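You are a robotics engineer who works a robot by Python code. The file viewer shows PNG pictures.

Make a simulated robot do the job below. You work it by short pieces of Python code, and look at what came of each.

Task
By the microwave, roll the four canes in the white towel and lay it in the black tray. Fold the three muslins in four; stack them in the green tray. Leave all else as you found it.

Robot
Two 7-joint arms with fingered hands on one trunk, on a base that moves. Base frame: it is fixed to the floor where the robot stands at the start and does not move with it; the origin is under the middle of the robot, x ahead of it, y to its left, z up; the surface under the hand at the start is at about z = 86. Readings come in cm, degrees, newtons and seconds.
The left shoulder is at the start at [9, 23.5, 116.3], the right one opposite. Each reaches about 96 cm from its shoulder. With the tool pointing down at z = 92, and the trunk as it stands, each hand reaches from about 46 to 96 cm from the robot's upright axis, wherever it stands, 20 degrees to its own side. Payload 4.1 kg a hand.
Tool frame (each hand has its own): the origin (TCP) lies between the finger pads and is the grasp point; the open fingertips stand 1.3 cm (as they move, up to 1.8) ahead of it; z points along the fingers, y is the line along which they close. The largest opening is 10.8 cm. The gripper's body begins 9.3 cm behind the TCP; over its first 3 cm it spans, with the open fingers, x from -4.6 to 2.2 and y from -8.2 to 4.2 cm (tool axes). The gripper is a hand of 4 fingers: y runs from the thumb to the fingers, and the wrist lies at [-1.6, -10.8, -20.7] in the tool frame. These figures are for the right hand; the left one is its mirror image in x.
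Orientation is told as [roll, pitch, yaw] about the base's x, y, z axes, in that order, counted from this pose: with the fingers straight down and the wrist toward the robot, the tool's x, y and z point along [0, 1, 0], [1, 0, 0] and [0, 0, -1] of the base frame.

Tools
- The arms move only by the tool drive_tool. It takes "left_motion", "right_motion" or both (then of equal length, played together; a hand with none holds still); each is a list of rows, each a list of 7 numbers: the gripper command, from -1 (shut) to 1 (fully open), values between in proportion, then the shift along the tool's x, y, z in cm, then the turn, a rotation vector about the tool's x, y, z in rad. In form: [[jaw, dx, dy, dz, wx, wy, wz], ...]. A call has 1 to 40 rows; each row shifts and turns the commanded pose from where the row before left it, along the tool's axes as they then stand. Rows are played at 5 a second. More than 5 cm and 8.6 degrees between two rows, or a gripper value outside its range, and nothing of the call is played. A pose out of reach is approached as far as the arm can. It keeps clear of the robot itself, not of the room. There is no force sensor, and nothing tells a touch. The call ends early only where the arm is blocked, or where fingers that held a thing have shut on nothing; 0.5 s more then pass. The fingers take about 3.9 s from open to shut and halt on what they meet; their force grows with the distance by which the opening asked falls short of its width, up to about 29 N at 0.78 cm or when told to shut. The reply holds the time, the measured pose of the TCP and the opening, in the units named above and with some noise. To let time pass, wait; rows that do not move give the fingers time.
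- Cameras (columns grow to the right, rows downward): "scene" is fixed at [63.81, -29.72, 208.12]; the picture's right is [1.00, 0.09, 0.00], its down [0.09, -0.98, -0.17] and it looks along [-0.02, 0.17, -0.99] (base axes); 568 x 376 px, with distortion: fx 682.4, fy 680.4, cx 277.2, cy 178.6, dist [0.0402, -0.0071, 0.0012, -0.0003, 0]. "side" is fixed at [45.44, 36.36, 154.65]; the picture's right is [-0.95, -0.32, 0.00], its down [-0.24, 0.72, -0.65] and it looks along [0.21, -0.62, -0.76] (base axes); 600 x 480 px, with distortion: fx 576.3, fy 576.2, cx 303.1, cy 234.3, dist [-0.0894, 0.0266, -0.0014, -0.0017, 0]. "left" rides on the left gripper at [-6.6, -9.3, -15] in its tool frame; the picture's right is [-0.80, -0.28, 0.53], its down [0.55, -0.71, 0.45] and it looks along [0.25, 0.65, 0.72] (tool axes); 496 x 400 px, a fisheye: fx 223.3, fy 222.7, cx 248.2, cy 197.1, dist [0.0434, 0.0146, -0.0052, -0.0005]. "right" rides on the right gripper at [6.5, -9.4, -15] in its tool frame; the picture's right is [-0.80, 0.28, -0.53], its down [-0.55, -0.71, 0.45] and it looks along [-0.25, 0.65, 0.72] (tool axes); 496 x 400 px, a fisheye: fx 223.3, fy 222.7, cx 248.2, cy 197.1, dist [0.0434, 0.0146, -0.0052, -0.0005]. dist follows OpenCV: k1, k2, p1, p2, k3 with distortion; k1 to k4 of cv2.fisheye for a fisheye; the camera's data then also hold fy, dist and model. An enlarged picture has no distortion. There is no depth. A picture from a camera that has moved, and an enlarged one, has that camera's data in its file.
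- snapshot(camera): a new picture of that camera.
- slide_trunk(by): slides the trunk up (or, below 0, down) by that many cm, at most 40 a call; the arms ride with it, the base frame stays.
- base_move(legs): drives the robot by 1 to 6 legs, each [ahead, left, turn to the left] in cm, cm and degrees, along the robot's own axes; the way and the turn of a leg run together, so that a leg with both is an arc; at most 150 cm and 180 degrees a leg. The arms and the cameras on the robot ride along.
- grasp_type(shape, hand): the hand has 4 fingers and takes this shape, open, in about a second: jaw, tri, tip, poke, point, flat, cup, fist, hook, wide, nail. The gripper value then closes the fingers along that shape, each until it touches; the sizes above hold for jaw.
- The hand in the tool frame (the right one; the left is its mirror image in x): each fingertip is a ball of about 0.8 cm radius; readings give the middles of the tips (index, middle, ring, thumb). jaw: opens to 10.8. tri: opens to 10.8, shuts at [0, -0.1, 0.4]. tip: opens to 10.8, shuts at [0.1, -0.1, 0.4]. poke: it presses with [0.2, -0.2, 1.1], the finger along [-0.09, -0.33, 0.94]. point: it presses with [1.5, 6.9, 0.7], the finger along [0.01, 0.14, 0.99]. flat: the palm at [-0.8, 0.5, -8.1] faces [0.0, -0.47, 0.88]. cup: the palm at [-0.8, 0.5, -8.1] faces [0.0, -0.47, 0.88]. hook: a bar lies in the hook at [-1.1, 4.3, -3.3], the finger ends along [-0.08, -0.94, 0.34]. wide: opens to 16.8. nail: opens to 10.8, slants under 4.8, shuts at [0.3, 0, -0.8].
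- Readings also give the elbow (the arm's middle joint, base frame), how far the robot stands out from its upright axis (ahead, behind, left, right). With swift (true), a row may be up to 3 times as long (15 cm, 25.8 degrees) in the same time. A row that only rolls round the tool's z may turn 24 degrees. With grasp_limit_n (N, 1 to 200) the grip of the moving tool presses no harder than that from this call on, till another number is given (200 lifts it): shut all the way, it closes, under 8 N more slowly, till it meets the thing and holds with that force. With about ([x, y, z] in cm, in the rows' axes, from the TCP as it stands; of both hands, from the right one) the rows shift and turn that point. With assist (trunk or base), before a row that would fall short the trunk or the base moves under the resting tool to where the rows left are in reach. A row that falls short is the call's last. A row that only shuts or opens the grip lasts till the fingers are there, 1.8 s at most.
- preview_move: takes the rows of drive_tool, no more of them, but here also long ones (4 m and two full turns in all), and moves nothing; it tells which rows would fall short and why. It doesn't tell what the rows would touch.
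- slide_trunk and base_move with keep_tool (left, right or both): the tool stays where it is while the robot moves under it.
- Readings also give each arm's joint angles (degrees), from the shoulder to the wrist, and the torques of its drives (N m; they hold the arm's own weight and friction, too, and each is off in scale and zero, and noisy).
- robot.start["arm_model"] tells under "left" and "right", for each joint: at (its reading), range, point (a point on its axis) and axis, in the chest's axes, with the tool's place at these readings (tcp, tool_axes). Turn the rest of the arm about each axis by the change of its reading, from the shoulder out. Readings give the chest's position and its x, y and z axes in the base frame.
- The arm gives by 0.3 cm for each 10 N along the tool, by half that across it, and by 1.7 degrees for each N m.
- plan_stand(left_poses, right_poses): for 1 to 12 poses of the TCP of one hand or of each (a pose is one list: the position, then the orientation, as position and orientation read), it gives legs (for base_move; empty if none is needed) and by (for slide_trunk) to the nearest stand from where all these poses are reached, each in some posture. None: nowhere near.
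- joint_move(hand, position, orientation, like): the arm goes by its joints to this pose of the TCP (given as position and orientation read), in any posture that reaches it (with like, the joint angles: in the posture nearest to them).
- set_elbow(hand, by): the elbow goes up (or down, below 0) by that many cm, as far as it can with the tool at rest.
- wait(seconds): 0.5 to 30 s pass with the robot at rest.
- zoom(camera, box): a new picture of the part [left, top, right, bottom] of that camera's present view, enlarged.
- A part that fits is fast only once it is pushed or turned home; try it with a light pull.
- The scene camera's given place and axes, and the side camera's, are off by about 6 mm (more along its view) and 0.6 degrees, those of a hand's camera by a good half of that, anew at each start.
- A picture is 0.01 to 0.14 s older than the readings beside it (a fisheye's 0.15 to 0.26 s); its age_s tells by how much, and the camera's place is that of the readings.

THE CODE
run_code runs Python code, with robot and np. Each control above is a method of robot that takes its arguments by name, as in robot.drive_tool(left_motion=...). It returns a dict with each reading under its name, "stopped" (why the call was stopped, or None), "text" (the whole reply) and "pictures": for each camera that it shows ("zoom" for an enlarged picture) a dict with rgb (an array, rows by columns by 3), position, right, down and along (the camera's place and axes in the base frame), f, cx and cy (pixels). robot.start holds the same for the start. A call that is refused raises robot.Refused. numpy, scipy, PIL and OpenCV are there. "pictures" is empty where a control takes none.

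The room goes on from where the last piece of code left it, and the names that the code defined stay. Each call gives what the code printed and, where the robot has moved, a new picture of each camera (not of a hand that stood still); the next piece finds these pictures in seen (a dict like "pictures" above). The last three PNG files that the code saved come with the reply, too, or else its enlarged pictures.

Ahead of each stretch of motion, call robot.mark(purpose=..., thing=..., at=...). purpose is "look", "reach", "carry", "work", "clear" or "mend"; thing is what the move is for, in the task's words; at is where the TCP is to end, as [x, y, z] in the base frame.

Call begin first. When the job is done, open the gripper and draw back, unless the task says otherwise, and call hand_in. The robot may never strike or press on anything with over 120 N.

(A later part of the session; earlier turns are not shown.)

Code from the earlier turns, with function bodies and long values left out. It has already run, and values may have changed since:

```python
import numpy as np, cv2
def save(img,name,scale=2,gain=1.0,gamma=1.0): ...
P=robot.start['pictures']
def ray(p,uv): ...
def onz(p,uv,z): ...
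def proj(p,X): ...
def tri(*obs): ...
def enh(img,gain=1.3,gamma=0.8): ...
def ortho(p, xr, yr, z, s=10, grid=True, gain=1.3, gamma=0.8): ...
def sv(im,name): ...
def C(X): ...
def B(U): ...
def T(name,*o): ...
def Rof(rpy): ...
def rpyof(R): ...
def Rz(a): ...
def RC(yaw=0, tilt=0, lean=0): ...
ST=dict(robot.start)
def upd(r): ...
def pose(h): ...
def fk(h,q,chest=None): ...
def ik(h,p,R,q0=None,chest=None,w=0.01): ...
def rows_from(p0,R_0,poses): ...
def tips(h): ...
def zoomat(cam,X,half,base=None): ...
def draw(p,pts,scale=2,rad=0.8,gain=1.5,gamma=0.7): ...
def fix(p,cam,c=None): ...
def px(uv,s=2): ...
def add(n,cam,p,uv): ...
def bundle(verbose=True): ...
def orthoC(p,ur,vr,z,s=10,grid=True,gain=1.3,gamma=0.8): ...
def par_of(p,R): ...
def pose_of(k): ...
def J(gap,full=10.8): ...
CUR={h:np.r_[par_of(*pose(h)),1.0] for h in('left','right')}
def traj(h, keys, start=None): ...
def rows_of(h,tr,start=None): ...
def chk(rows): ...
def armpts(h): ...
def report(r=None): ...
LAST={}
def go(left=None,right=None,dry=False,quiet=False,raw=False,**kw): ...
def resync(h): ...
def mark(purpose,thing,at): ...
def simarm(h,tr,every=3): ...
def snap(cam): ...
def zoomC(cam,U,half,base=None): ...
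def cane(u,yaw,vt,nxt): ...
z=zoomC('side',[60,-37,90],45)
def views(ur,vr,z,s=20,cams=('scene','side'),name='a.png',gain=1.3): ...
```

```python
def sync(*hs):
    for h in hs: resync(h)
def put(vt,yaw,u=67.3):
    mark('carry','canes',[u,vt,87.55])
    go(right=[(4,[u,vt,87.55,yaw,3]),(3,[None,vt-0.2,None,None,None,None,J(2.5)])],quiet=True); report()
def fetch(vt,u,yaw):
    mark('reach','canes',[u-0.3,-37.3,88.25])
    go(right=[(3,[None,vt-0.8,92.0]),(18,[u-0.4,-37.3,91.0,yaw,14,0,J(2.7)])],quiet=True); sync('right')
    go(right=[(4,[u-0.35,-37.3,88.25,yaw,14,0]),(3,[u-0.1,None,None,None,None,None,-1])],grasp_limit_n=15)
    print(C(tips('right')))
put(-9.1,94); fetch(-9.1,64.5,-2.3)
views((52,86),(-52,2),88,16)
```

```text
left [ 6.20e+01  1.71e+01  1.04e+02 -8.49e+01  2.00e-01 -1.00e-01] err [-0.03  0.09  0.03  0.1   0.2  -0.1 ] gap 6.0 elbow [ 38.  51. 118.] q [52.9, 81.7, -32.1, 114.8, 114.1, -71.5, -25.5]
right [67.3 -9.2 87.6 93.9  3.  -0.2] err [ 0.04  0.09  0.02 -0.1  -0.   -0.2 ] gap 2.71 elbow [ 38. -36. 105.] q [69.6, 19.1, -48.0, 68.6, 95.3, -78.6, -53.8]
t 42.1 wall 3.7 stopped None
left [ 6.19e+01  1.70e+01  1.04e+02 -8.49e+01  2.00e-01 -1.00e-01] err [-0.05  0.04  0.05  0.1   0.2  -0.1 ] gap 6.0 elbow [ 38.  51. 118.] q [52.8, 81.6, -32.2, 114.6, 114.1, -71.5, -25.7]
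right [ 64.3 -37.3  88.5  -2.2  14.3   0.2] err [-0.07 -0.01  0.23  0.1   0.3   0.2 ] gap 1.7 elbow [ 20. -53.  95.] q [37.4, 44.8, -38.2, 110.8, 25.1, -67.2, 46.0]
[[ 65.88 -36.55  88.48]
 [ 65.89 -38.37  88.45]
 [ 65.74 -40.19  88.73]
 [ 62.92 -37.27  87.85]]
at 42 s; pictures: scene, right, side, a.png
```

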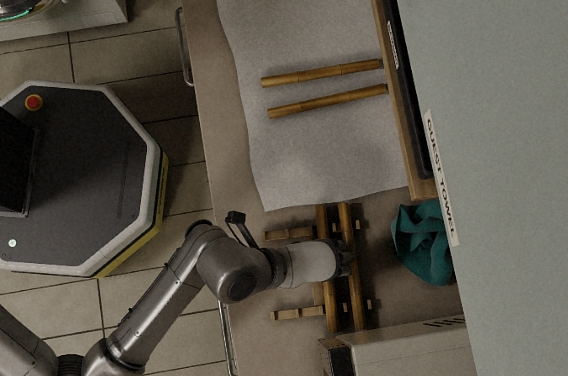

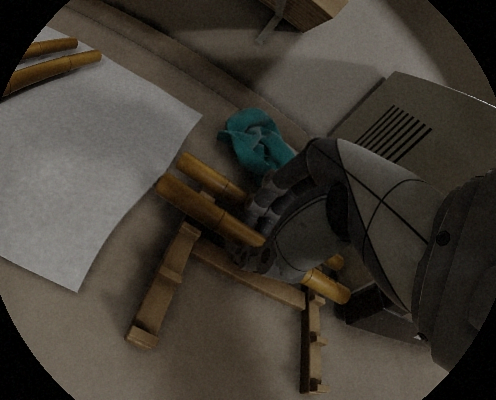

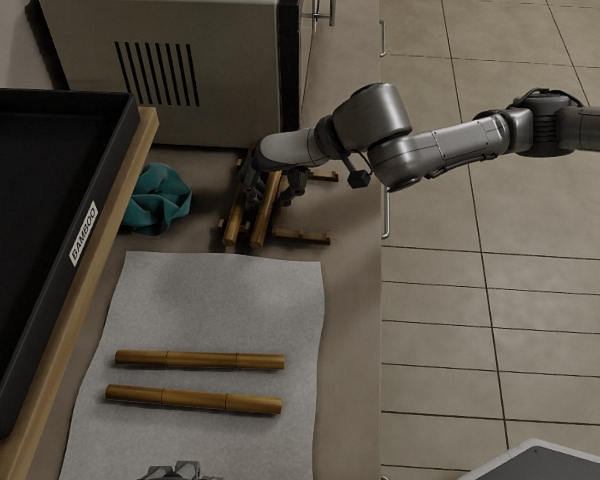

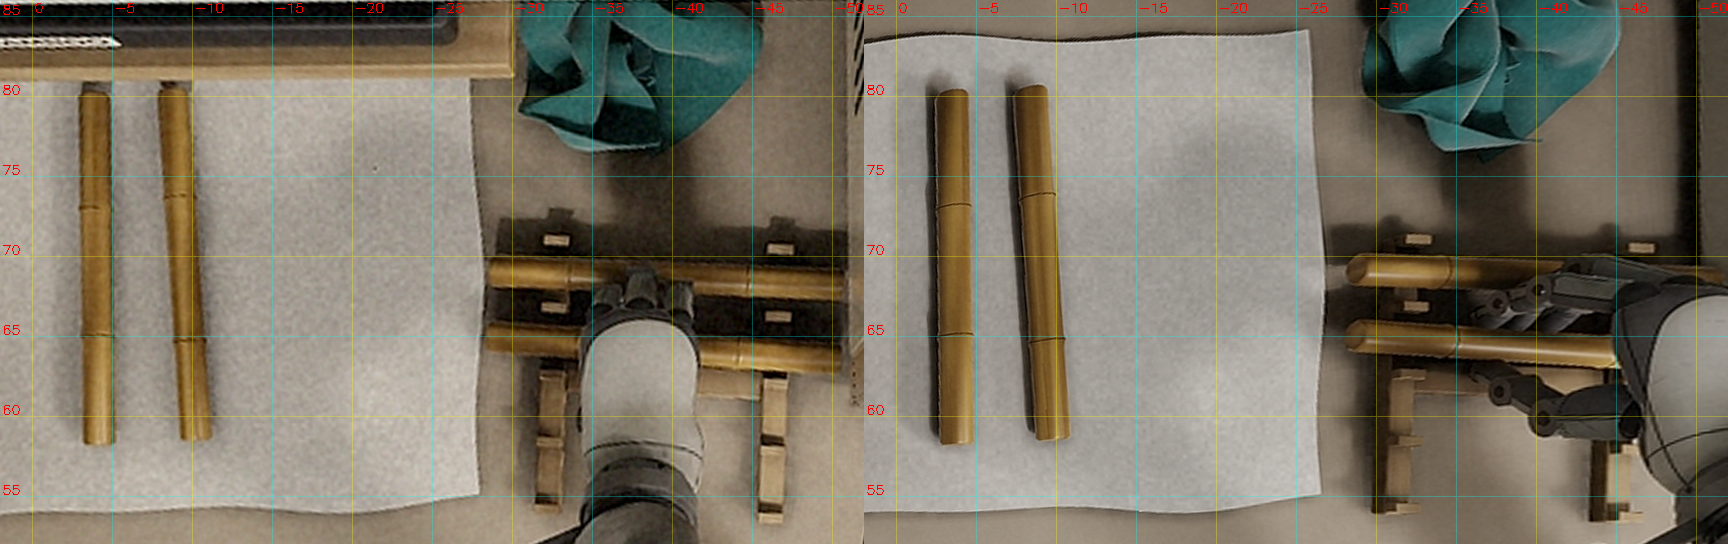

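```python
mark('carry','canes',[67.3,-13.8,87.6])
go(right=[(4,[None,-36.8,93.2]),(18,[67.4,-14.2,90.0,93.5,3])],quiet=True); sync('right')
print(ST['right_finger_gap'])
put(-13.9,93.5,67.3); fetch(-13.9,68.72,-2.3)
views((52,86),(-52,2),88,16)
```

```text
1.58
left [ 6.20e+01  1.71e+01  1.04e+02 -8.49e+01  2.00e-01 -1.00e-01] err [-0.02  0.08  0.03  0.1   0.2  -0.1 ] gap 6.0 elbow [ 38.  51. 118.] q [52.9, 81.8, -32.1, 114.8, 114.1, -71.5, -25.5]
right [ 67.3 -14.1  87.6  93.4   2.9  -0.2] err [-0.01 -0.03  0.07 -0.1  -0.1   0.  ] gap 2.69 elbow [ 37. -39. 106.] q [69.3, 24.3, -49.1, 69.6, 99.1, -78.9, -56.5]
t 56.4 wall 3.4 stopped None
left [ 62.   17.  104.  -84.9   0.2  -0.2] err [-0.01  0.02  0.03  0.1   0.2  -0.2 ] gap 6.0 elbow [ 38.  51. 118.] q [52.8, 81.8, -32.1, 114.7, 114.2, -71.5, -25.6]
right [ 68.6 -37.3  88.2  -2.2  14.    0.2] err [-0.02  0.02 -0.02  0.1  -0.    0.2 ] gap 1.85 elbow [ 23. -52.  97.] q [43.5, 43.6, -42.5, 102.4, 27.2, -63.3, 46.4]
[[ 70.26 -36.46  88.29]
 [ 70.15 -38.22  88.31]
 [ 69.93 -39.98  88.59]
 [ 67.12 -37.21  87.51]]
at 56 s; pictures: scene, right, side, a.png
```

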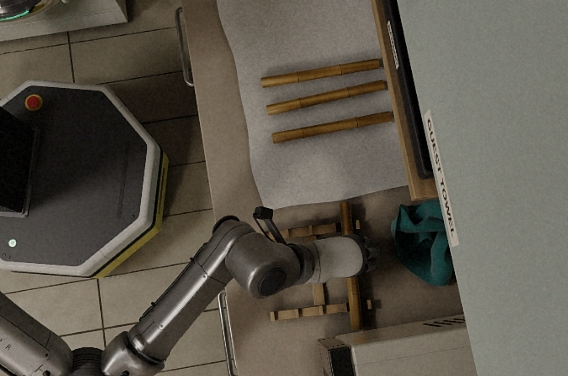

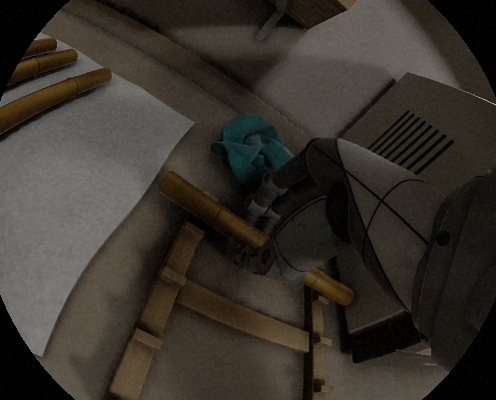

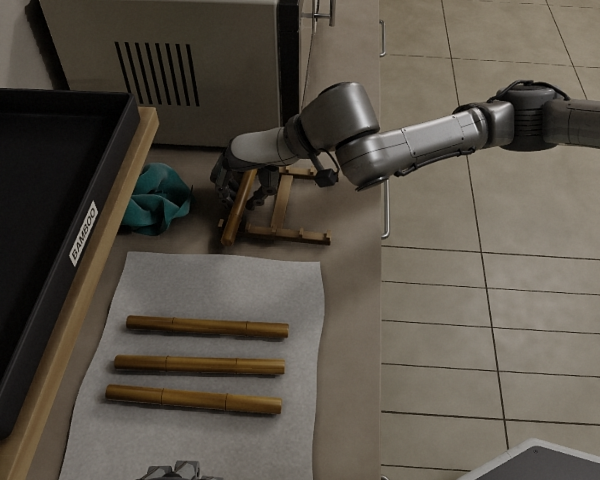

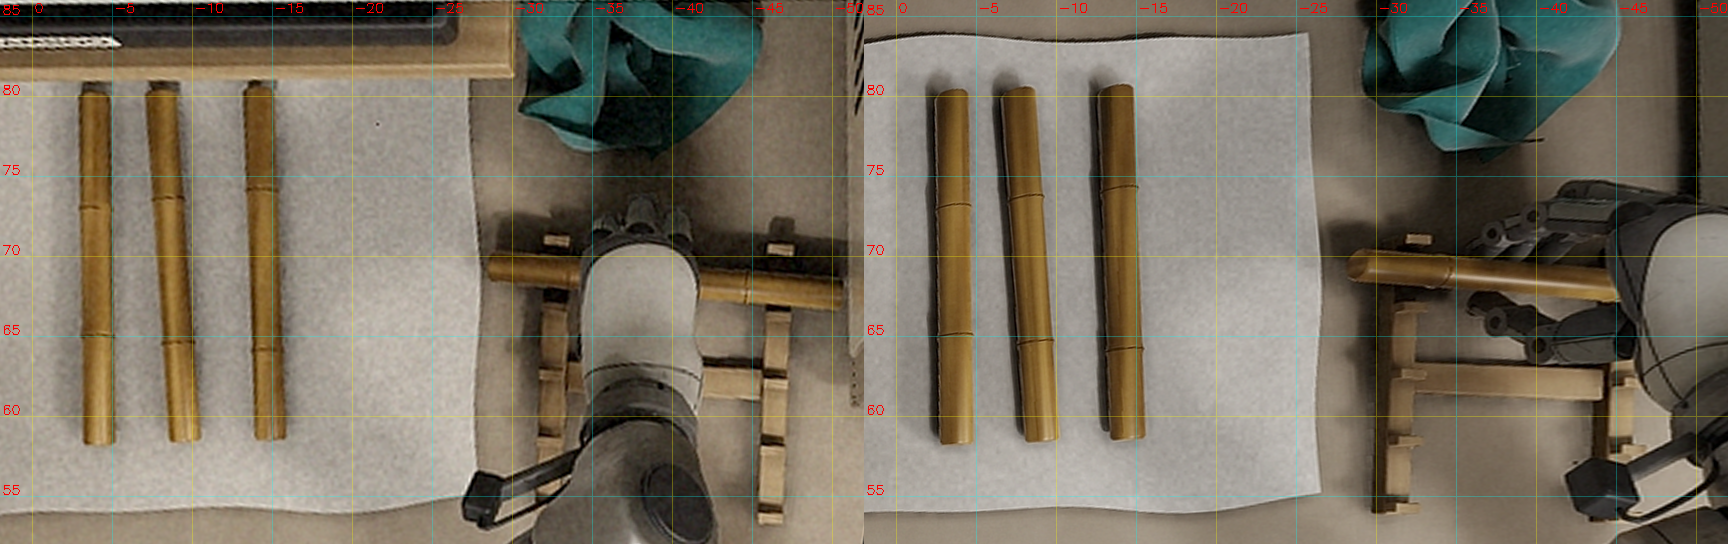

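```python
mark('carry','canes',[67.3,-6.5,89.1])
go(right=[(4,[68.2,-36.6,93.6]),(18,[67.3,-6.9,91.5,94.2,5])],quiet=True); sync('right')
print(ST['right_finger_gap'])
go(right=[(3,[67.3,-6.55,89.0,94.2,5]),(3,[None,None,None,None,None,None,J(2.4)])])
views((52,86),(-30,5),87.8,20)
```

```text
1.87
t 63.2 wall 6.0 stopped None
left [ 6.19e+01  1.71e+01  1.04e+02 -8.49e+01  2.00e-01 -1.00e-01] err [-0.05  0.07  0.04  0.1   0.2  -0.1 ] gap 6.0 elbow [ 38.  51. 118.] q [52.8, 81.6, -32.2, 114.8, 114.0, -71.4, -25.5]
right [67.4 -6.5 89.4 94.2  5.1 -0.3] err [ 0.06  0.04  0.44 -0.    0.1  -0.1 ] gap 2.59 elbow [ 39. -35. 107.] q [72.2, 18.3, -49.9, 68.1, 98.7, -76.2, -52.8]
at 63 s; pictures: scene, right, side, a.png
```

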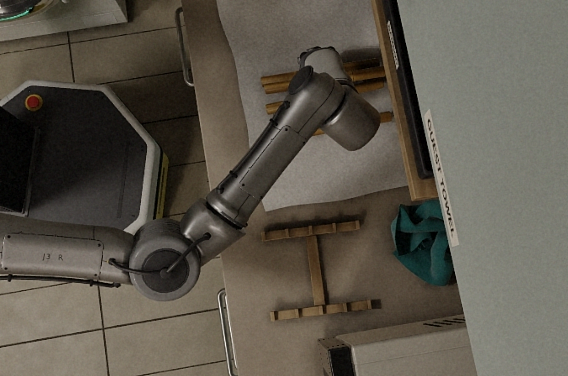

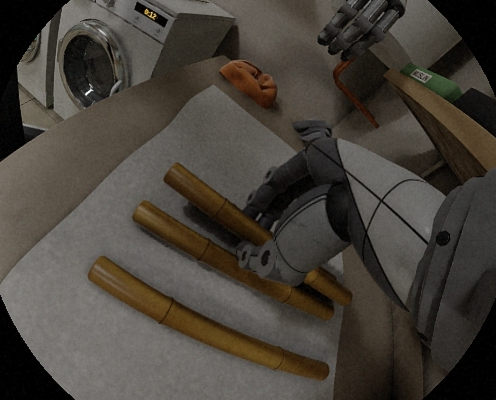

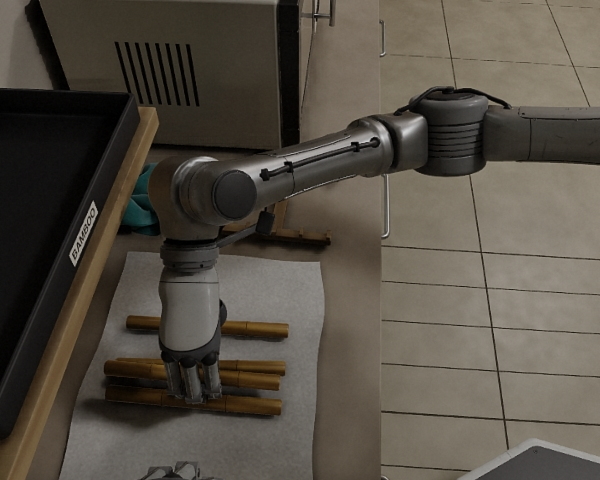

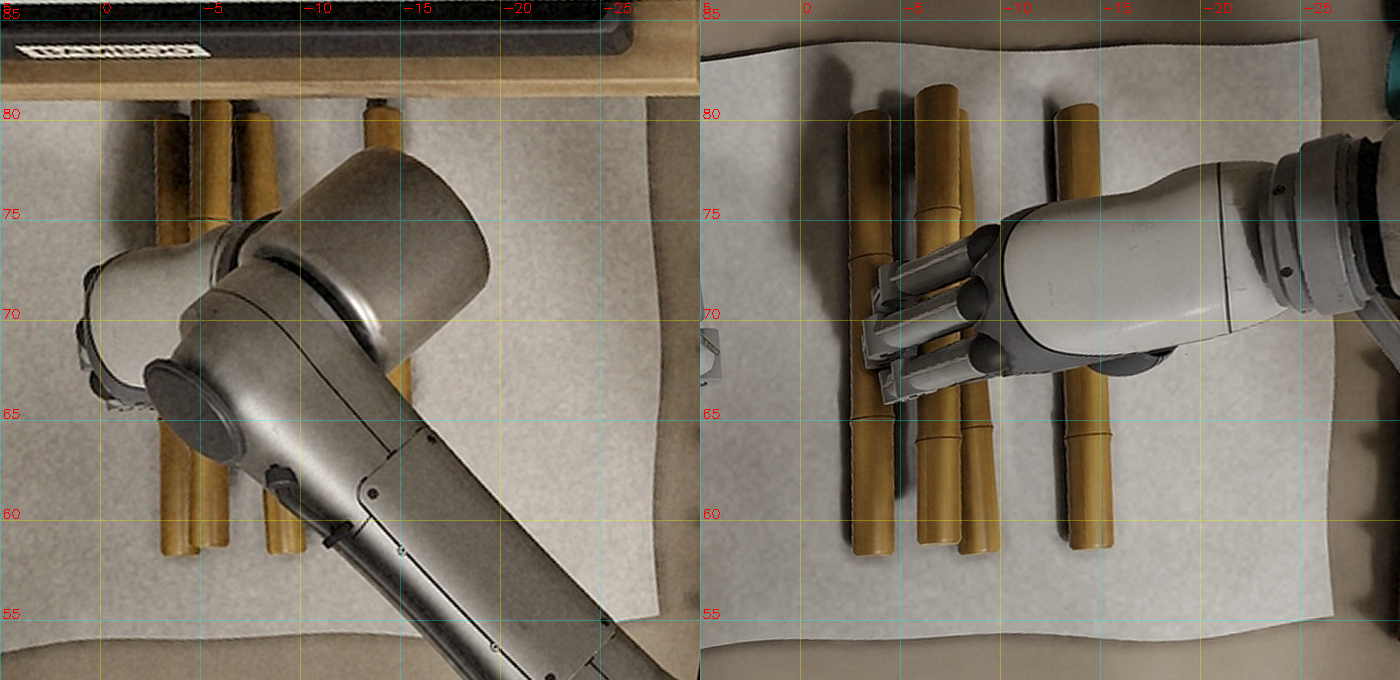

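```python
print(ST['right_fingertips'],C(tips('right')))
z=zoomC('right',[66,-6.5,89],60); sv(draw(z,tips('right'),gain=2.0),'a.png')
```

```text
[[0.83, 2.09, 0.36], [-0.86, 1.96, 0.36], [-2.74, 1.9, 0.11], [0.15, -1.32, -0.01]] [[66.37 -4.46 89.26]
 [68.07 -4.47 89.26]
 [69.95 -4.41 89.51]
 [67.3  -7.83 89.33]]
at 63 s; pictures: a.png
```

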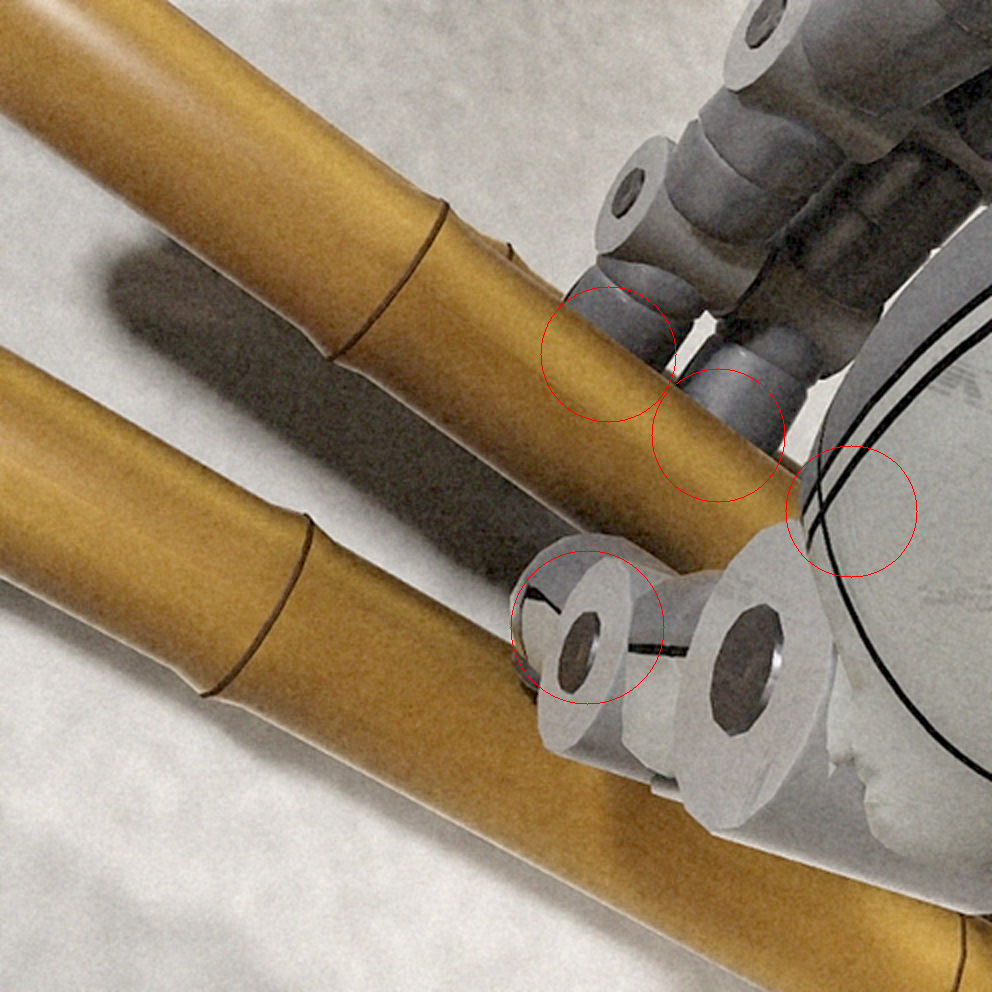

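```python
BOX={'shelf':([77.1,-32.5,107.4],[104,38,109.9]),'btray':([77.6,-30.5,109.9],[100,10,113.9]),'gtray':([77.6,12,109.9],[100,36,113.9]),
     'mw':([61,-100,86],[100,-50.8,115.2]),'cab':([68,-100,146],[104,38,220]),'wall':([103,-200,0],[120,200,250]),'counter':([46,-200,80],[104,36.6,85.9])}
HS=[]
for x in(-3.0,0.4):
    HS+=[((x,2.8,-8.9),1.5),((x,0.3,-10.8),2.2),((x,-2.3,-12.6),2.3),((x,-4.6,-14.2),2.4)]
HS+=[((-1.6,-7.5,-16.3),4.2),((-1.6,-10.8,-20.7),6.2),((6.8,-9.9,-15.6),2.2),((0.3,-4.8,-8.5),2.2)]
def hand_spheres(h,k):
    p,R=pose_of(k); m=np.array([1 if h=='right' else -1,1,1])
    c=np.array([np.array(a)*m for a,_ in HS]); return C(p+c@R.T),np.array([r for _,r in HS])
def boxd(c,b):
    lo,hi=map(np.array,b); d=np.maximum(np.maximum(lo-c,c-hi),0); return np.linalg.norm(d,axis=1)
def clearance(trs,arm=True,every=2,verbose=True):
    res={};SP={}
    for h,tr in trs.items():
        q=np.array(ST[h+'_joint angles']); SP[h]={}
        for i,k in enumerate(tr):
            if i%every and i!=len(tr)-1: continue
            c,r=hand_spheres(h,k)
            if arm:
                q,e=ik(h,*pose_of(k),q0=q); pts=C(fk(h,q)[2])
                fa=np.array([pts[3]+(pts[5]-pts[3])*t for t in np.linspace(0,0.85,7)]); c=np.vstack([c,fa]); r=np.r_[r,6.5,[5]*6]
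                if e>0.3: print(h,i,'ik err',round(e,1),q.round(0))
            SP[h][i]=(c,r)
            for n,b in BOX.items():
                d=boxd(c,b)-r; j=d.argmin()
                if (h,n) not in res or d[j]<res[(h,n)][0]: res[(h,n)]=(round(float(d[j]),1),i,int(j))
    hs=list(trs)
    for h in('left','right'):
        if h not in SP:
            c,r=hand_spheres(h,CUR[h]); pts=C(armpts(h)); fa=np.array([pts[3]+(pts[5]-pts[3])*t for t in np.linspace(0,0.85,7)])
            SP[h]={i:(np.vstack([c,fa]),np.r_[r,6.5,[5]*6]) for i in SP[hs[0]]}
    best=(99,)
    for i in SP['left']:
        if i in SP['right']:
            (a,ra),(b,rb)=SP['left'][i],SP['right'][i]; d=np.linalg.norm(a[:,None]-b[None],axis=2)-ra[:,None]-rb[None]
            if d.min()<best[0]: best=(round(float(d.min()),1),i,np.unravel_index(d.argmin(),d.shape))
    print('close:',{k:v for k,v in res.items() if v[0]<4},'hands',best)
mark('clear','canes',[67.3,-6.6,92])
go(right=[(3,[None,None,89.75]),(2,[None,None,89.9,None,None,None,J(2.9)]),(3,[None,-7,92.5])])
views((52,86),(-30,5),87.5,20)
```

```text
t 65.6 wall 8.9 stopped None
left [ 62.   17.1 104.  -84.9   0.2  -0.2] err [-0.01  0.07  0.03  0.1   0.2  -0.2 ] gap 6.0 elbow [ 38.  51. 118.] q [52.8, 81.8, -32.1, 114.9, 114.1, -71.4, -25.5]
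right [67.3 -7.1 92.5 94.1  5.1 -0.2] err [ 0.05 -0.05 -0.03 -0.1   0.1   0.  ] gap 3.05 elbow [ 39. -36. 108.] q [74.4, 20.2, -49.6, 69.7, 100.8, -77.3, -50.9]
at 66 s; pictures: scene, right, side, a.png
```

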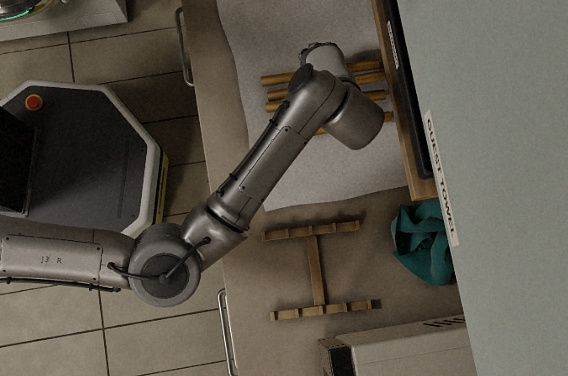

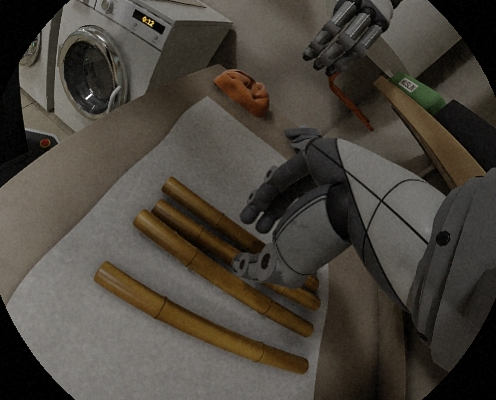

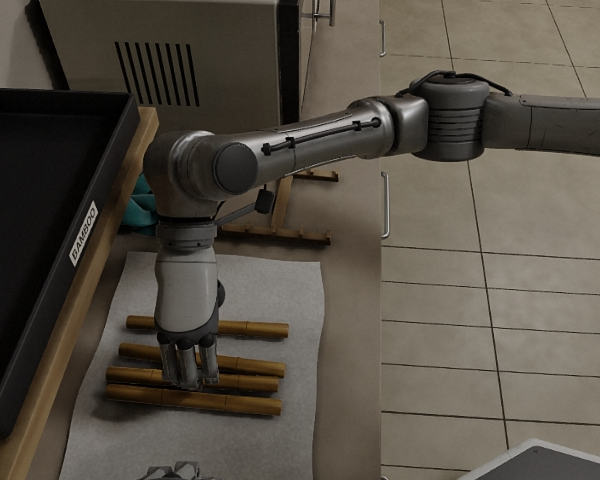

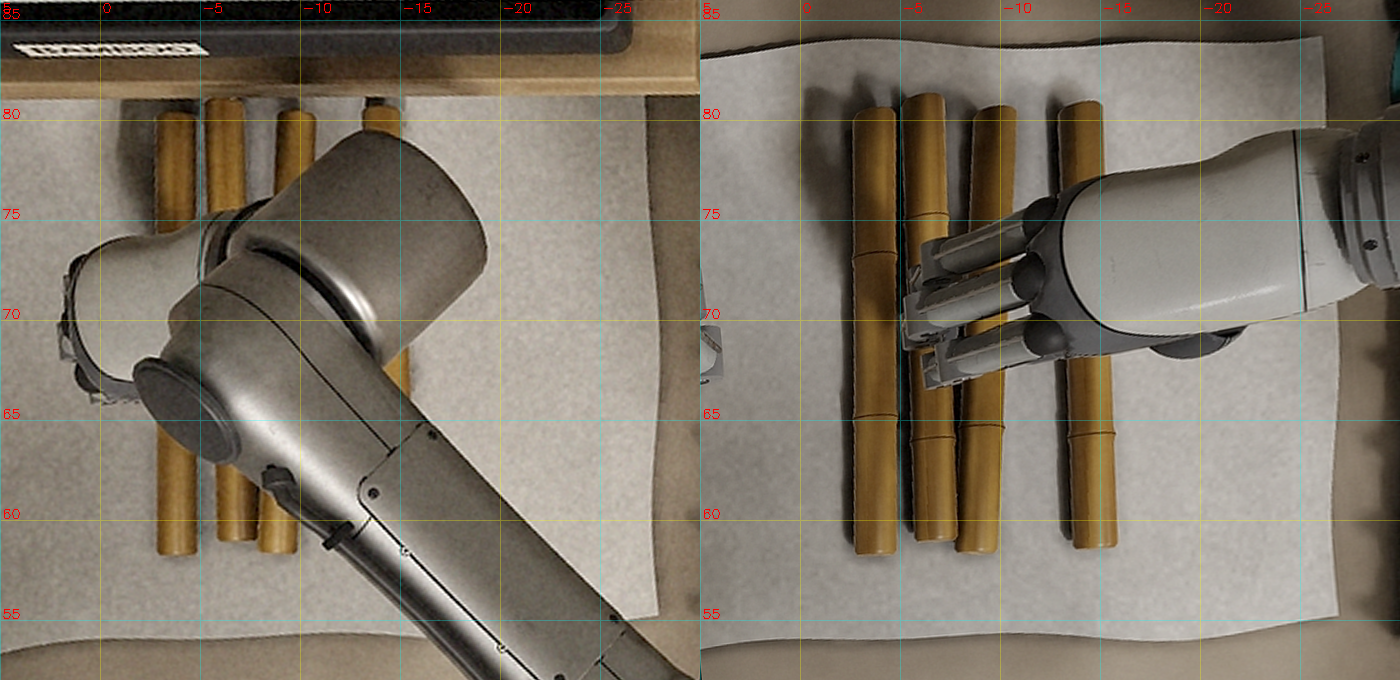

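```python
Lk=[(7,[68,-3,97,-60,2,8,J(5)]),(8,[78.2,-22.5,91,-40,3,14,J(4.6)]),(4,[79.3,-24.2,87.55,-40,3,15])]
Rk=[(4,[65,-11,94,80,3,0,J(4)]),(9,[59.5,-24.8,91,45,0,0,J(4.6)]),(2,[None,None,90]),(4,[None,None,87.35])]
L2=[(6,[None,None,None,None,None,None,-1]),(5,[78.5,-21,92,-35,20,12]),(5,[78,-14,93.0,-35,25,12]),(5,[78,-7,91,-35,25,12])]
R2=[(6,[None,None,None,None,None,None,-1]),(5,[60.5,-21.5,92]),(5,[60.5,-14.5,93]),(5,[60.5,-7.5,91])]
tl_=traj('left',Lk+L2); tr_=traj('right',Rk+R2)
print(chk(rows_of('left',tl_)),chk(rows_of('right',tr_)))
clearance({'left':tl_,'right':tr_},every=1)
simarm('left',tl_,4)
print(robot.preview_move(left_motion=rows_of('left',tl_),right_motion=rows_of('right',tr_))['text'])
```

```text
(np.float64(4.18), np.float64(5.05)) (np.float64(2.24), np.float64(5.17))
close: {('left', 'shelf'): (1.0, 13, 2), ('left', 'btray'): (3.3, 12, 2), ('right', 'shelf'): (2.1, 0, 9), ('right', 'btray'): (2.2, 0, 9)} hands (-2.9, 29, (np.int64(10), np.int64(5)))
0 [ 62.  16. 104. -84.   0.   0.] e 0.0 wrist [ 63.  27. 124.] elbow [ 39.  51. 117.] [ 54.  80. -33. 115. 112. -71. -24.]
4 [ 66.   4.  99. -68.   1.   5.] e 0.0 wrist [ 61.  14. 120.] elbow [ 45.  43. 110.] [ 56.  62. -42. 119.  76. -68.   9.]
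8 [ 71.  -9.  95. -54.   2.  10.] e 0.0 wrist [ 62.  -1. 116.] elbow [ 50.  30. 106.] [ 62.  42. -53. 106.  49. -73.  29.]
12 [ 77. -20.  93. -42.   3.  13.] e 0.0 wrist [ 66. -14. 112.] elbow [ 51.  16. 106.] [ 71.  23. -60.  79.  38. -72.  37.]
16 [ 79. -24.  89. -40.   3.  15.] e 0.0 wrist [ 68. -19. 109.] elbow [ 50.  10. 106.] [ 74.  14. -64.  63.  36. -65.  37.]
20 [ 79. -24.  88. -40.   3.  15.] e 0.0 wrist [ 68. -19. 107.] elbow [ 50.   9. 106.] [ 73.  12. -65.  59.  36. -63.  36.]
24 [ 79. -24.  88. -40.   3.  15.] e 0.0 wrist [ 68. -19. 107.] elbow [ 50.   9. 106.] [ 73.  12. -65.  59.  36. -63.  36.]
28 [ 79. -22.  91. -36.  17.  12.] e 0.0 wrist [ 64. -15. 108.] elbow [ 50.  16. 102.] [ 65.  20. -61.  77.  18. -64.  50.]
32 [ 78. -17.  93. -35.  24.  12.] e 0.0 wrist [ 62.  -9. 107.] elbow [ 49.  22. 100.] [ 59.  27. -58.  89.  10. -63.  54.]
36 [ 78. -11.  92. -35.  25.  12.] e 0.0 wrist [ 61.  -2. 106.] elbow [48. 28. 99.] [ 54.  35. -56.  97.   9. -62.  53.]
39 [ 78.  -7.  91. -35.  25.  12.] e 0.0 wrist [ 61.   1. 105.] elbow [47. 31. 98.] [ 51.  39. -55. 100.   9. -59.  53.]
every row is in reach
left fingertips at the last pose, as now bent (base frame): [[80.5, 9.7, 92.2], [81.0, 11.5, 92.5], [81.3, 13.1, 93.2], [74.4, 13.4, 89.3]]
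right fingertips at the last pose, as now bent (base frame): [[61.0, 9.2, 90.5], [62.6, 8.4, 90.5], [64.1, 7.4, 90.9], [59.5, 5.1, 90.6]]
at 66 s; pictures: scene, side
```

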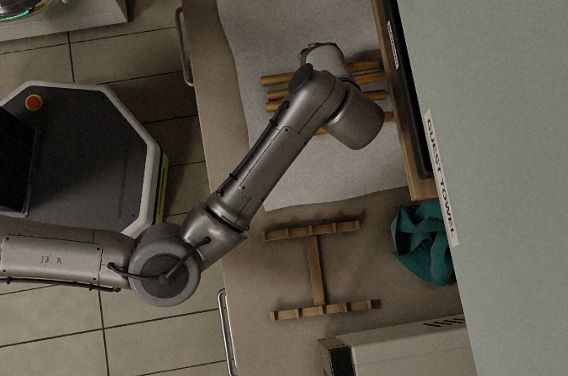

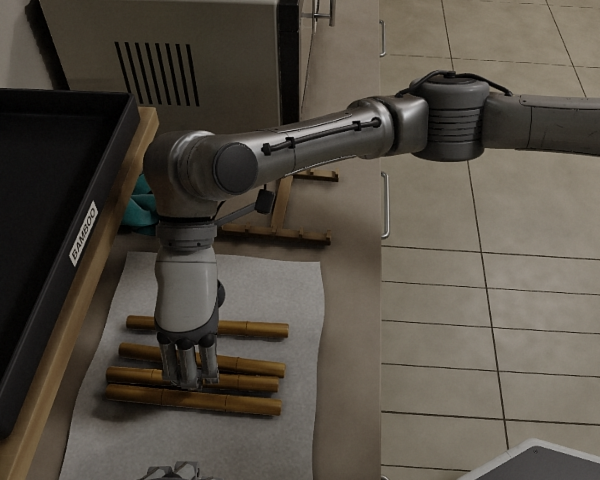

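```python
def hh(kl,kr):
    a,ra=hand_spheres('left',kl); b,rb=hand_spheres('right',kr)
    d=(np.linalg.norm(a[:,None]-b[None],axis=2)-ra[:,None]-rb[None]).min()
    s=min((boxd(a,BOX[n])-ra).min() for n in('shelf','btray'))
    return round(float(d),1),round(float(s),1)
for yl in(-40,-55,-70):
  for ll in(15,22):
    for yr,lr in((45,0),(45,-15),(65,-15)):
        print(yl,ll,yr,lr,hh([79,-24.2,87.5,yl,3,ll],[58.8,-24.8,87.4,yr,3,lr]),hh([78,-15,92.5,yl,15,ll],[59.3,-15,92.5,yr,15,lr]))
```

```text
-40 15 45 0 (-0.2, 3.3) (-1.5, 1.9)
-40 15 45 -15 (1.3, 3.3) (-2.2, 1.9)
-40 15 65 -15 (1.2, 3.3) (-2.3, 1.9)
-40 22 45 0 (-1.9, 4.5) (-2.3, 2.3)
-40 22 45 -15 (0.4, 4.5) (-2.3, 2.3)
-40 22 65 -15 (0.3, 4.5) (-2.2, 2.3)
-55 15 45 0 (1.9, 1.8) (1.1, 1.7)
-55 15 45 -15 (1.5, 1.8) (1.2, 1.7)
-55 15 65 -15 (1.6, 1.8) (1.3, 1.7)
-55 22 45 0 (-0.0, 3.8) (-0.5, 2.2)
-55 22 45 -15 (-0.6, 3.8) (-0.5, 2.2)
-55 22 65 -15 (-0.3, 3.8) (-0.1, 2.2)
-70 15 45 0 (4.5, -0.5) (5.5, 1.0)
-70 15 45 -15 (4.3, -0.5) (5.0, 1.0)
-70 15 65 -15 (4.2, -0.5) (5.6, 1.0)
-70 22 45 0 (2.6, 1.9) (4.1, 1.9)
-70 22 45 -15 (2.6, 1.9) (3.4, 1.9)
-70 22 65 -15 (2.4, 1.9) (4.3, 1.9)
at 66 s; pictures: none, as the robot has not moved
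```

```python
sync('left','right')
Lk=[(8,[68,-1,97,-78,3,12,J(5)]),(8,[77.6,-21,91,-70,5,21,J(4.8)]),(4,[79,-23.3,87.75,-70,5,22])]
Rk=[(4,[64.5,-13,94,84,3,0,J(4)]),(8,[59.1,-24.3,91,55,0,0,J(4.8)]),(4,[None,None,89.5]),(4,[None,-24.5,87.4])]
tl_=traj('left',Lk); tr_=traj('right',Rk)
clearance({'left':tl_,'right':tr_},every=1)
mark('reach','white towel',[59.1,-24.5,87.4])
go(left=Lk,right=Rk)
for h in('left','right'): print(C(tips(h)))
z=zoomC('left',[79,-24,87],55); sv(draw(z,tips('left'),gain=1.6),'a.png')
z=zoomC('right',[59,-24,87],55); sv(draw(z,tips('right'),gain=1.8),'b.png')
```

```text
close: {('left', 'shelf'): (1.9, 14, 2), ('left', 'btray'): (3.2, 19, 9), ('right', 'shelf'): (2.1, 0, 9), ('right', 'btray'): (2.2, 0, 9)} hands (2.7, 19, (np.int64(10), np.int64(4)))
t 70.7 wall 12.6 stopped None
left [ 79.  -23.3  87.7 -70.1   5.1  22. ] err [-0.04  0.01 -0.03 -0.1   0.1   0.  ] gap 4.75 elbow [ 50.  15. 104.] q [68.0, 20.6, -60.8, 71.6, 42.9, -51.3, 4.7]
right [ 59.  -24.6  87.6  55.    0.1   0.4] err [-0.11 -0.14  0.16  0.    0.1   0.4 ] gap 4.7 elbow [ 26. -54. 104.] q [54.8, 48.7, -51.3, 109.3, 76.8, -62.6, -4.7]
[[ 79.41 -26.45  87.29]
 [ 81.04 -25.96  88.08]
 [ 82.35 -25.37  89.06]
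 [ 78.29 -20.29  87.24]]
[[ 60.13 -21.59  87.14]
 [ 61.59 -22.67  87.17]
 [ 63.13 -23.71  87.56]
 [ 57.39 -27.44  87.28]]
at 71 s; pictures: scene, right, left, side, a.png, b.png
```

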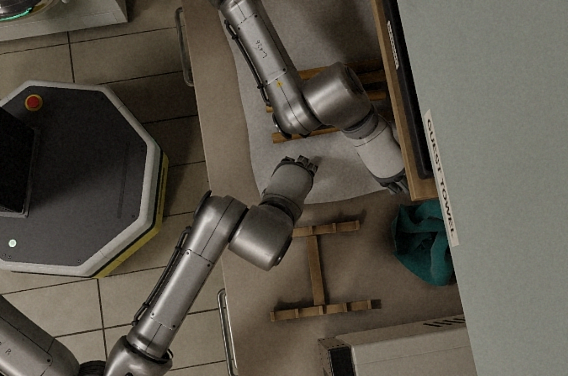

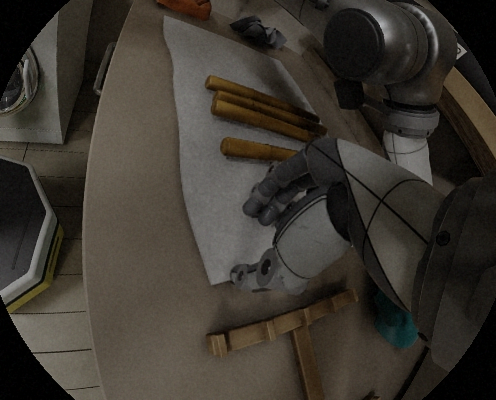

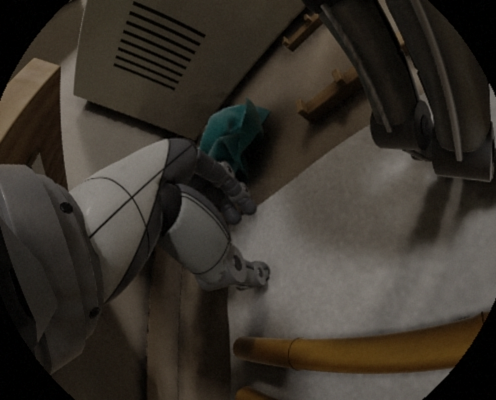

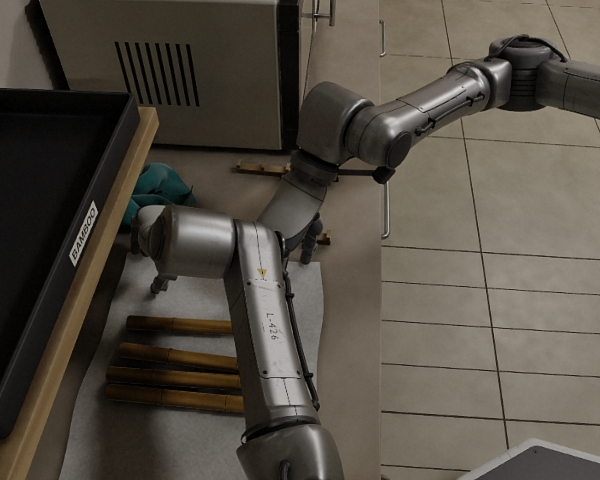

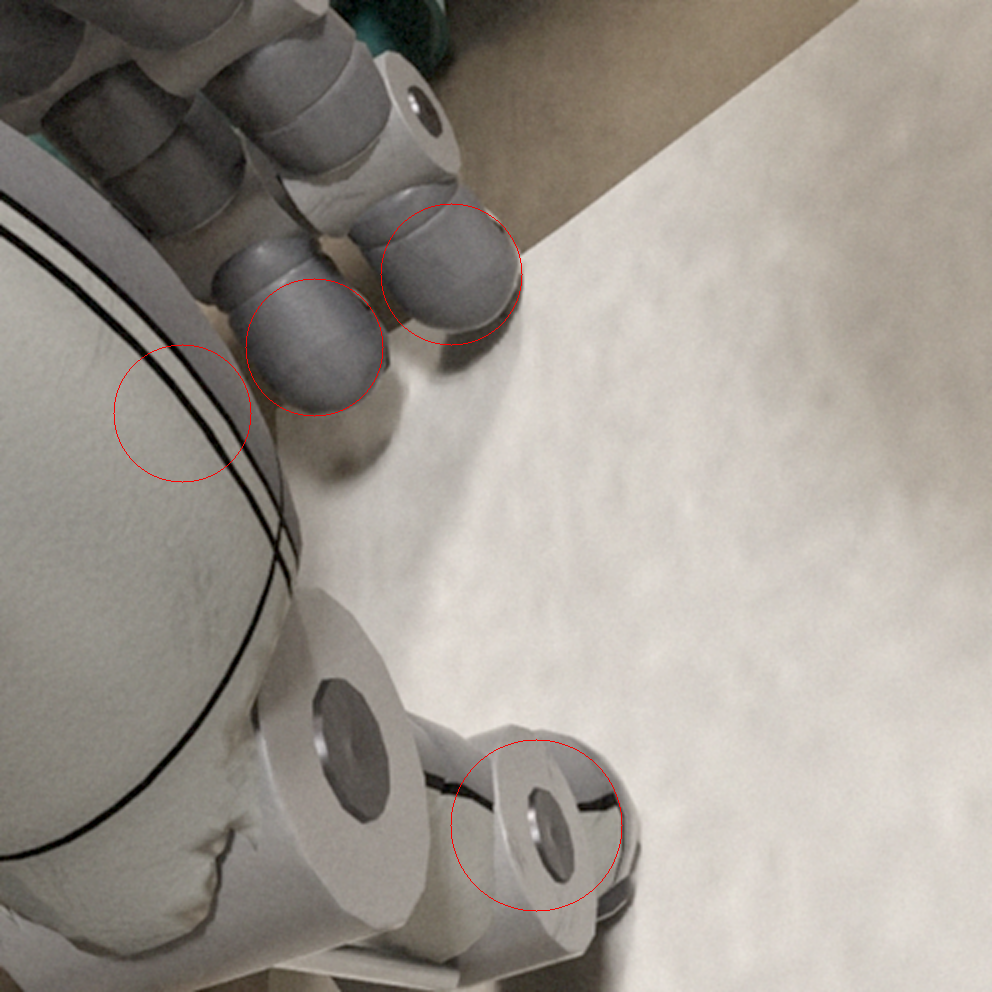

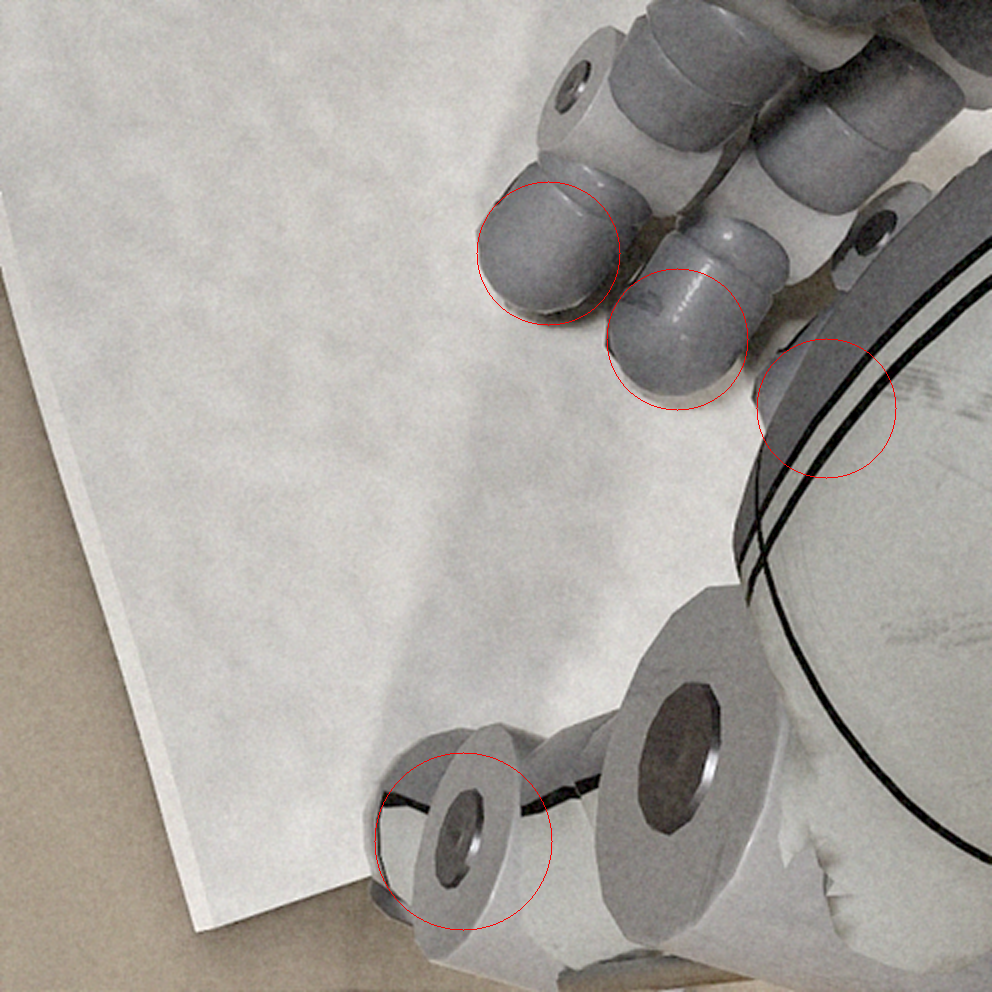

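```python
mark('work','white towel',[60.2,-22.8,87.3])
go(left=[(2,[None,None,87.4]),(10,[78.3,-21.4,87.35,None,None,None,-1]),(1,[])],
   right=[(2,[None,None,87.3,None,1.8]),(10,[60.2,-22.8,87.3,None,None,None,-1]),(1,[])],grasp_limit_n=200)
for h in('left','right'): print(C(tips(h)))
z=zoomC('left',[79,-23,88],65); sv(draw(z,tips('left'),gain=1.6),'a.png')
z=zoomC('right',[60,-23,88],65); sv(draw(z,tips('right'),gain=1.8),'b.png')
```

```text
t 74.8 wall 35.0 stopped None
left [ 78.3 -21.3  87.8 -70.    5.3  22. ] err [-0.03  0.09  0.45  0.    0.3   0.  ] gap 0.55 elbow [ 50.  18. 104.] q [66.7, 24.0, -61.3, 76.6, 42.4, -52.0, 6.6]
right [ 60.  -22.9  87.4  55.1   1.6   0.1] err [-0.16 -0.12  0.14  0.1  -0.2   0.1 ] gap 0.7 elbow [ 27. -53. 104.] q [55.2, 46.5, -51.5, 107.9, 75.5, -61.6, -4.3]
[[ 77.38 -22.48  87.05]
 [ 79.75 -22.09  87.9 ]
 [ 80.78 -20.96  88.83]
 [ 77.89 -20.98  87.69]]
[[ 60.56 -21.86  87.06]
 [ 61.57 -22.74  87.13]
 [ 62.82 -23.9   87.37]
 [ 59.59 -23.16  87.38]]
at 75 s; pictures: scene, right, left, side, a.png, b.png
```

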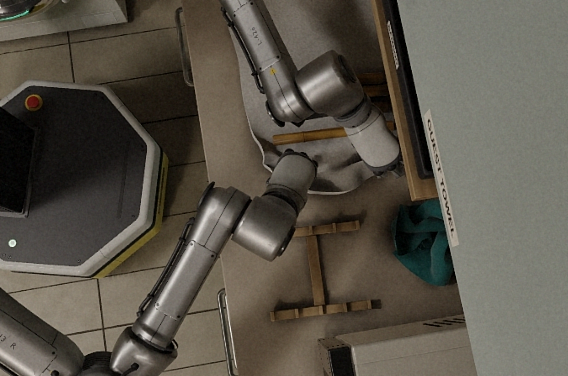

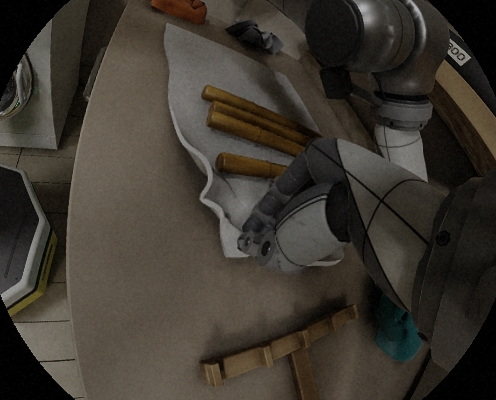

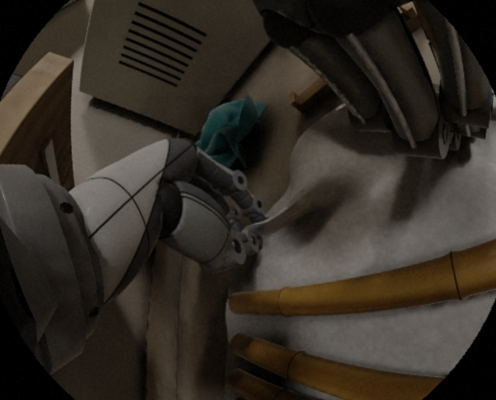

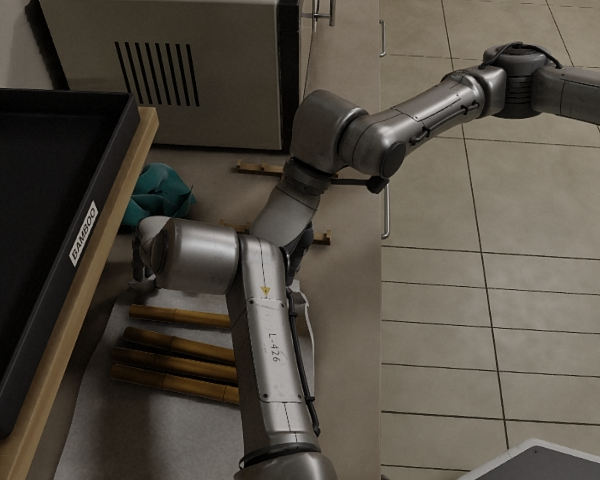

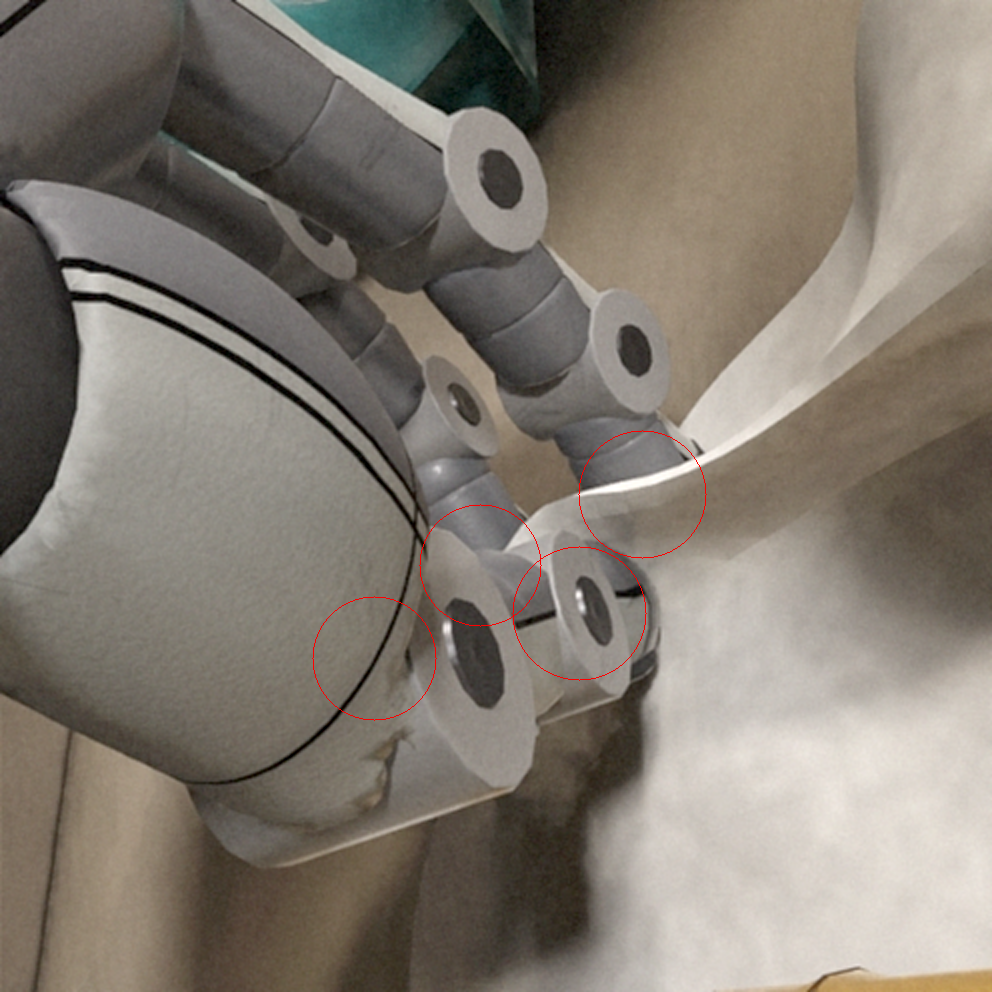

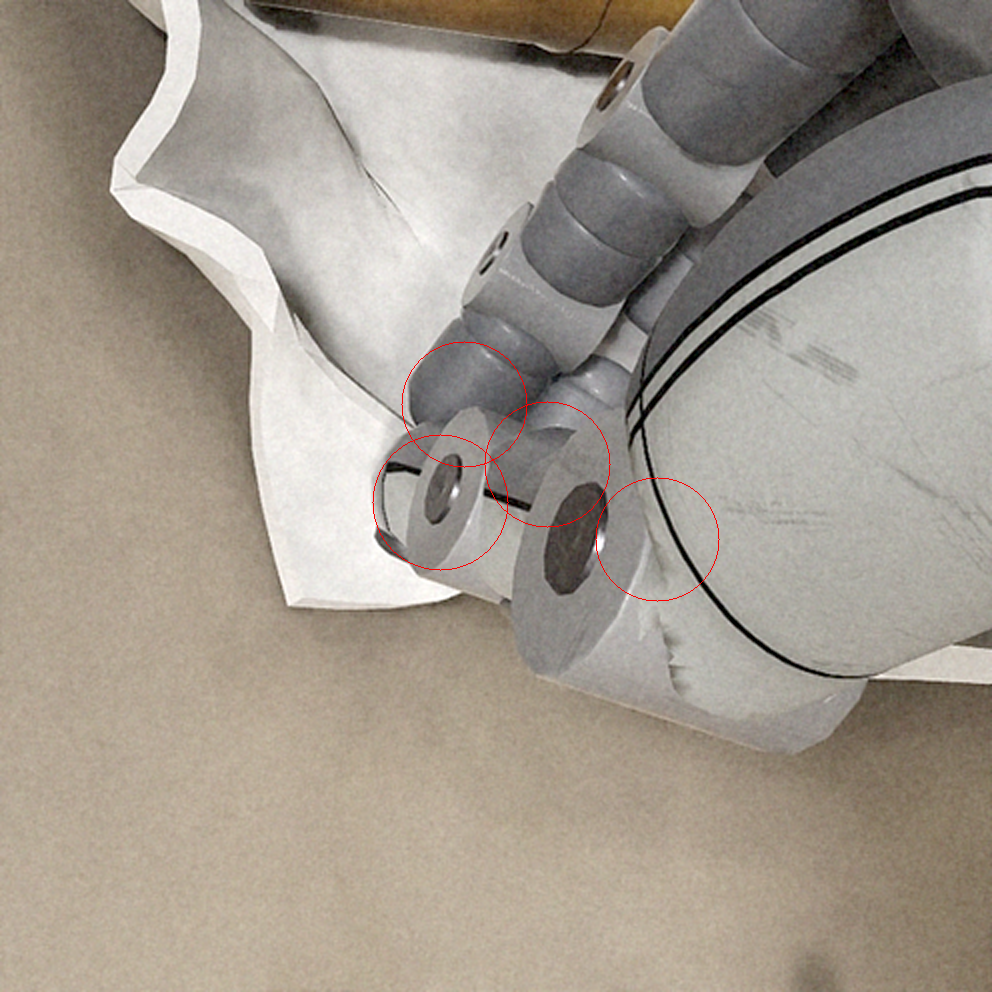

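```python
views((50,88),(-35,5),87.0,20)
z=zoomC('left',[62,-22,88],75); sv(draw(z,tips('right'),gain=2.2),'b.png')
z=zoomC('side',[80,-22,88],45); sv(draw(z,tips('left'),gain=2.2),'c.png')
print(ST['left_fingertips'],ST['right_fingertips'])
```

```text
[[-1.45, 0.72, 0.3], [1.04, 1.24, 0.44], [2.67, 0.62, 0.02], [-0.25, -0.45, -0.03]] [[0.18, 1.16, 0.41], [-1.15, 1.01, 0.34], [-2.84, 0.78, 0.09], [0.23, -0.45, 0.05]]
at 75 s; pictures: a.png, b.png, c.png
```

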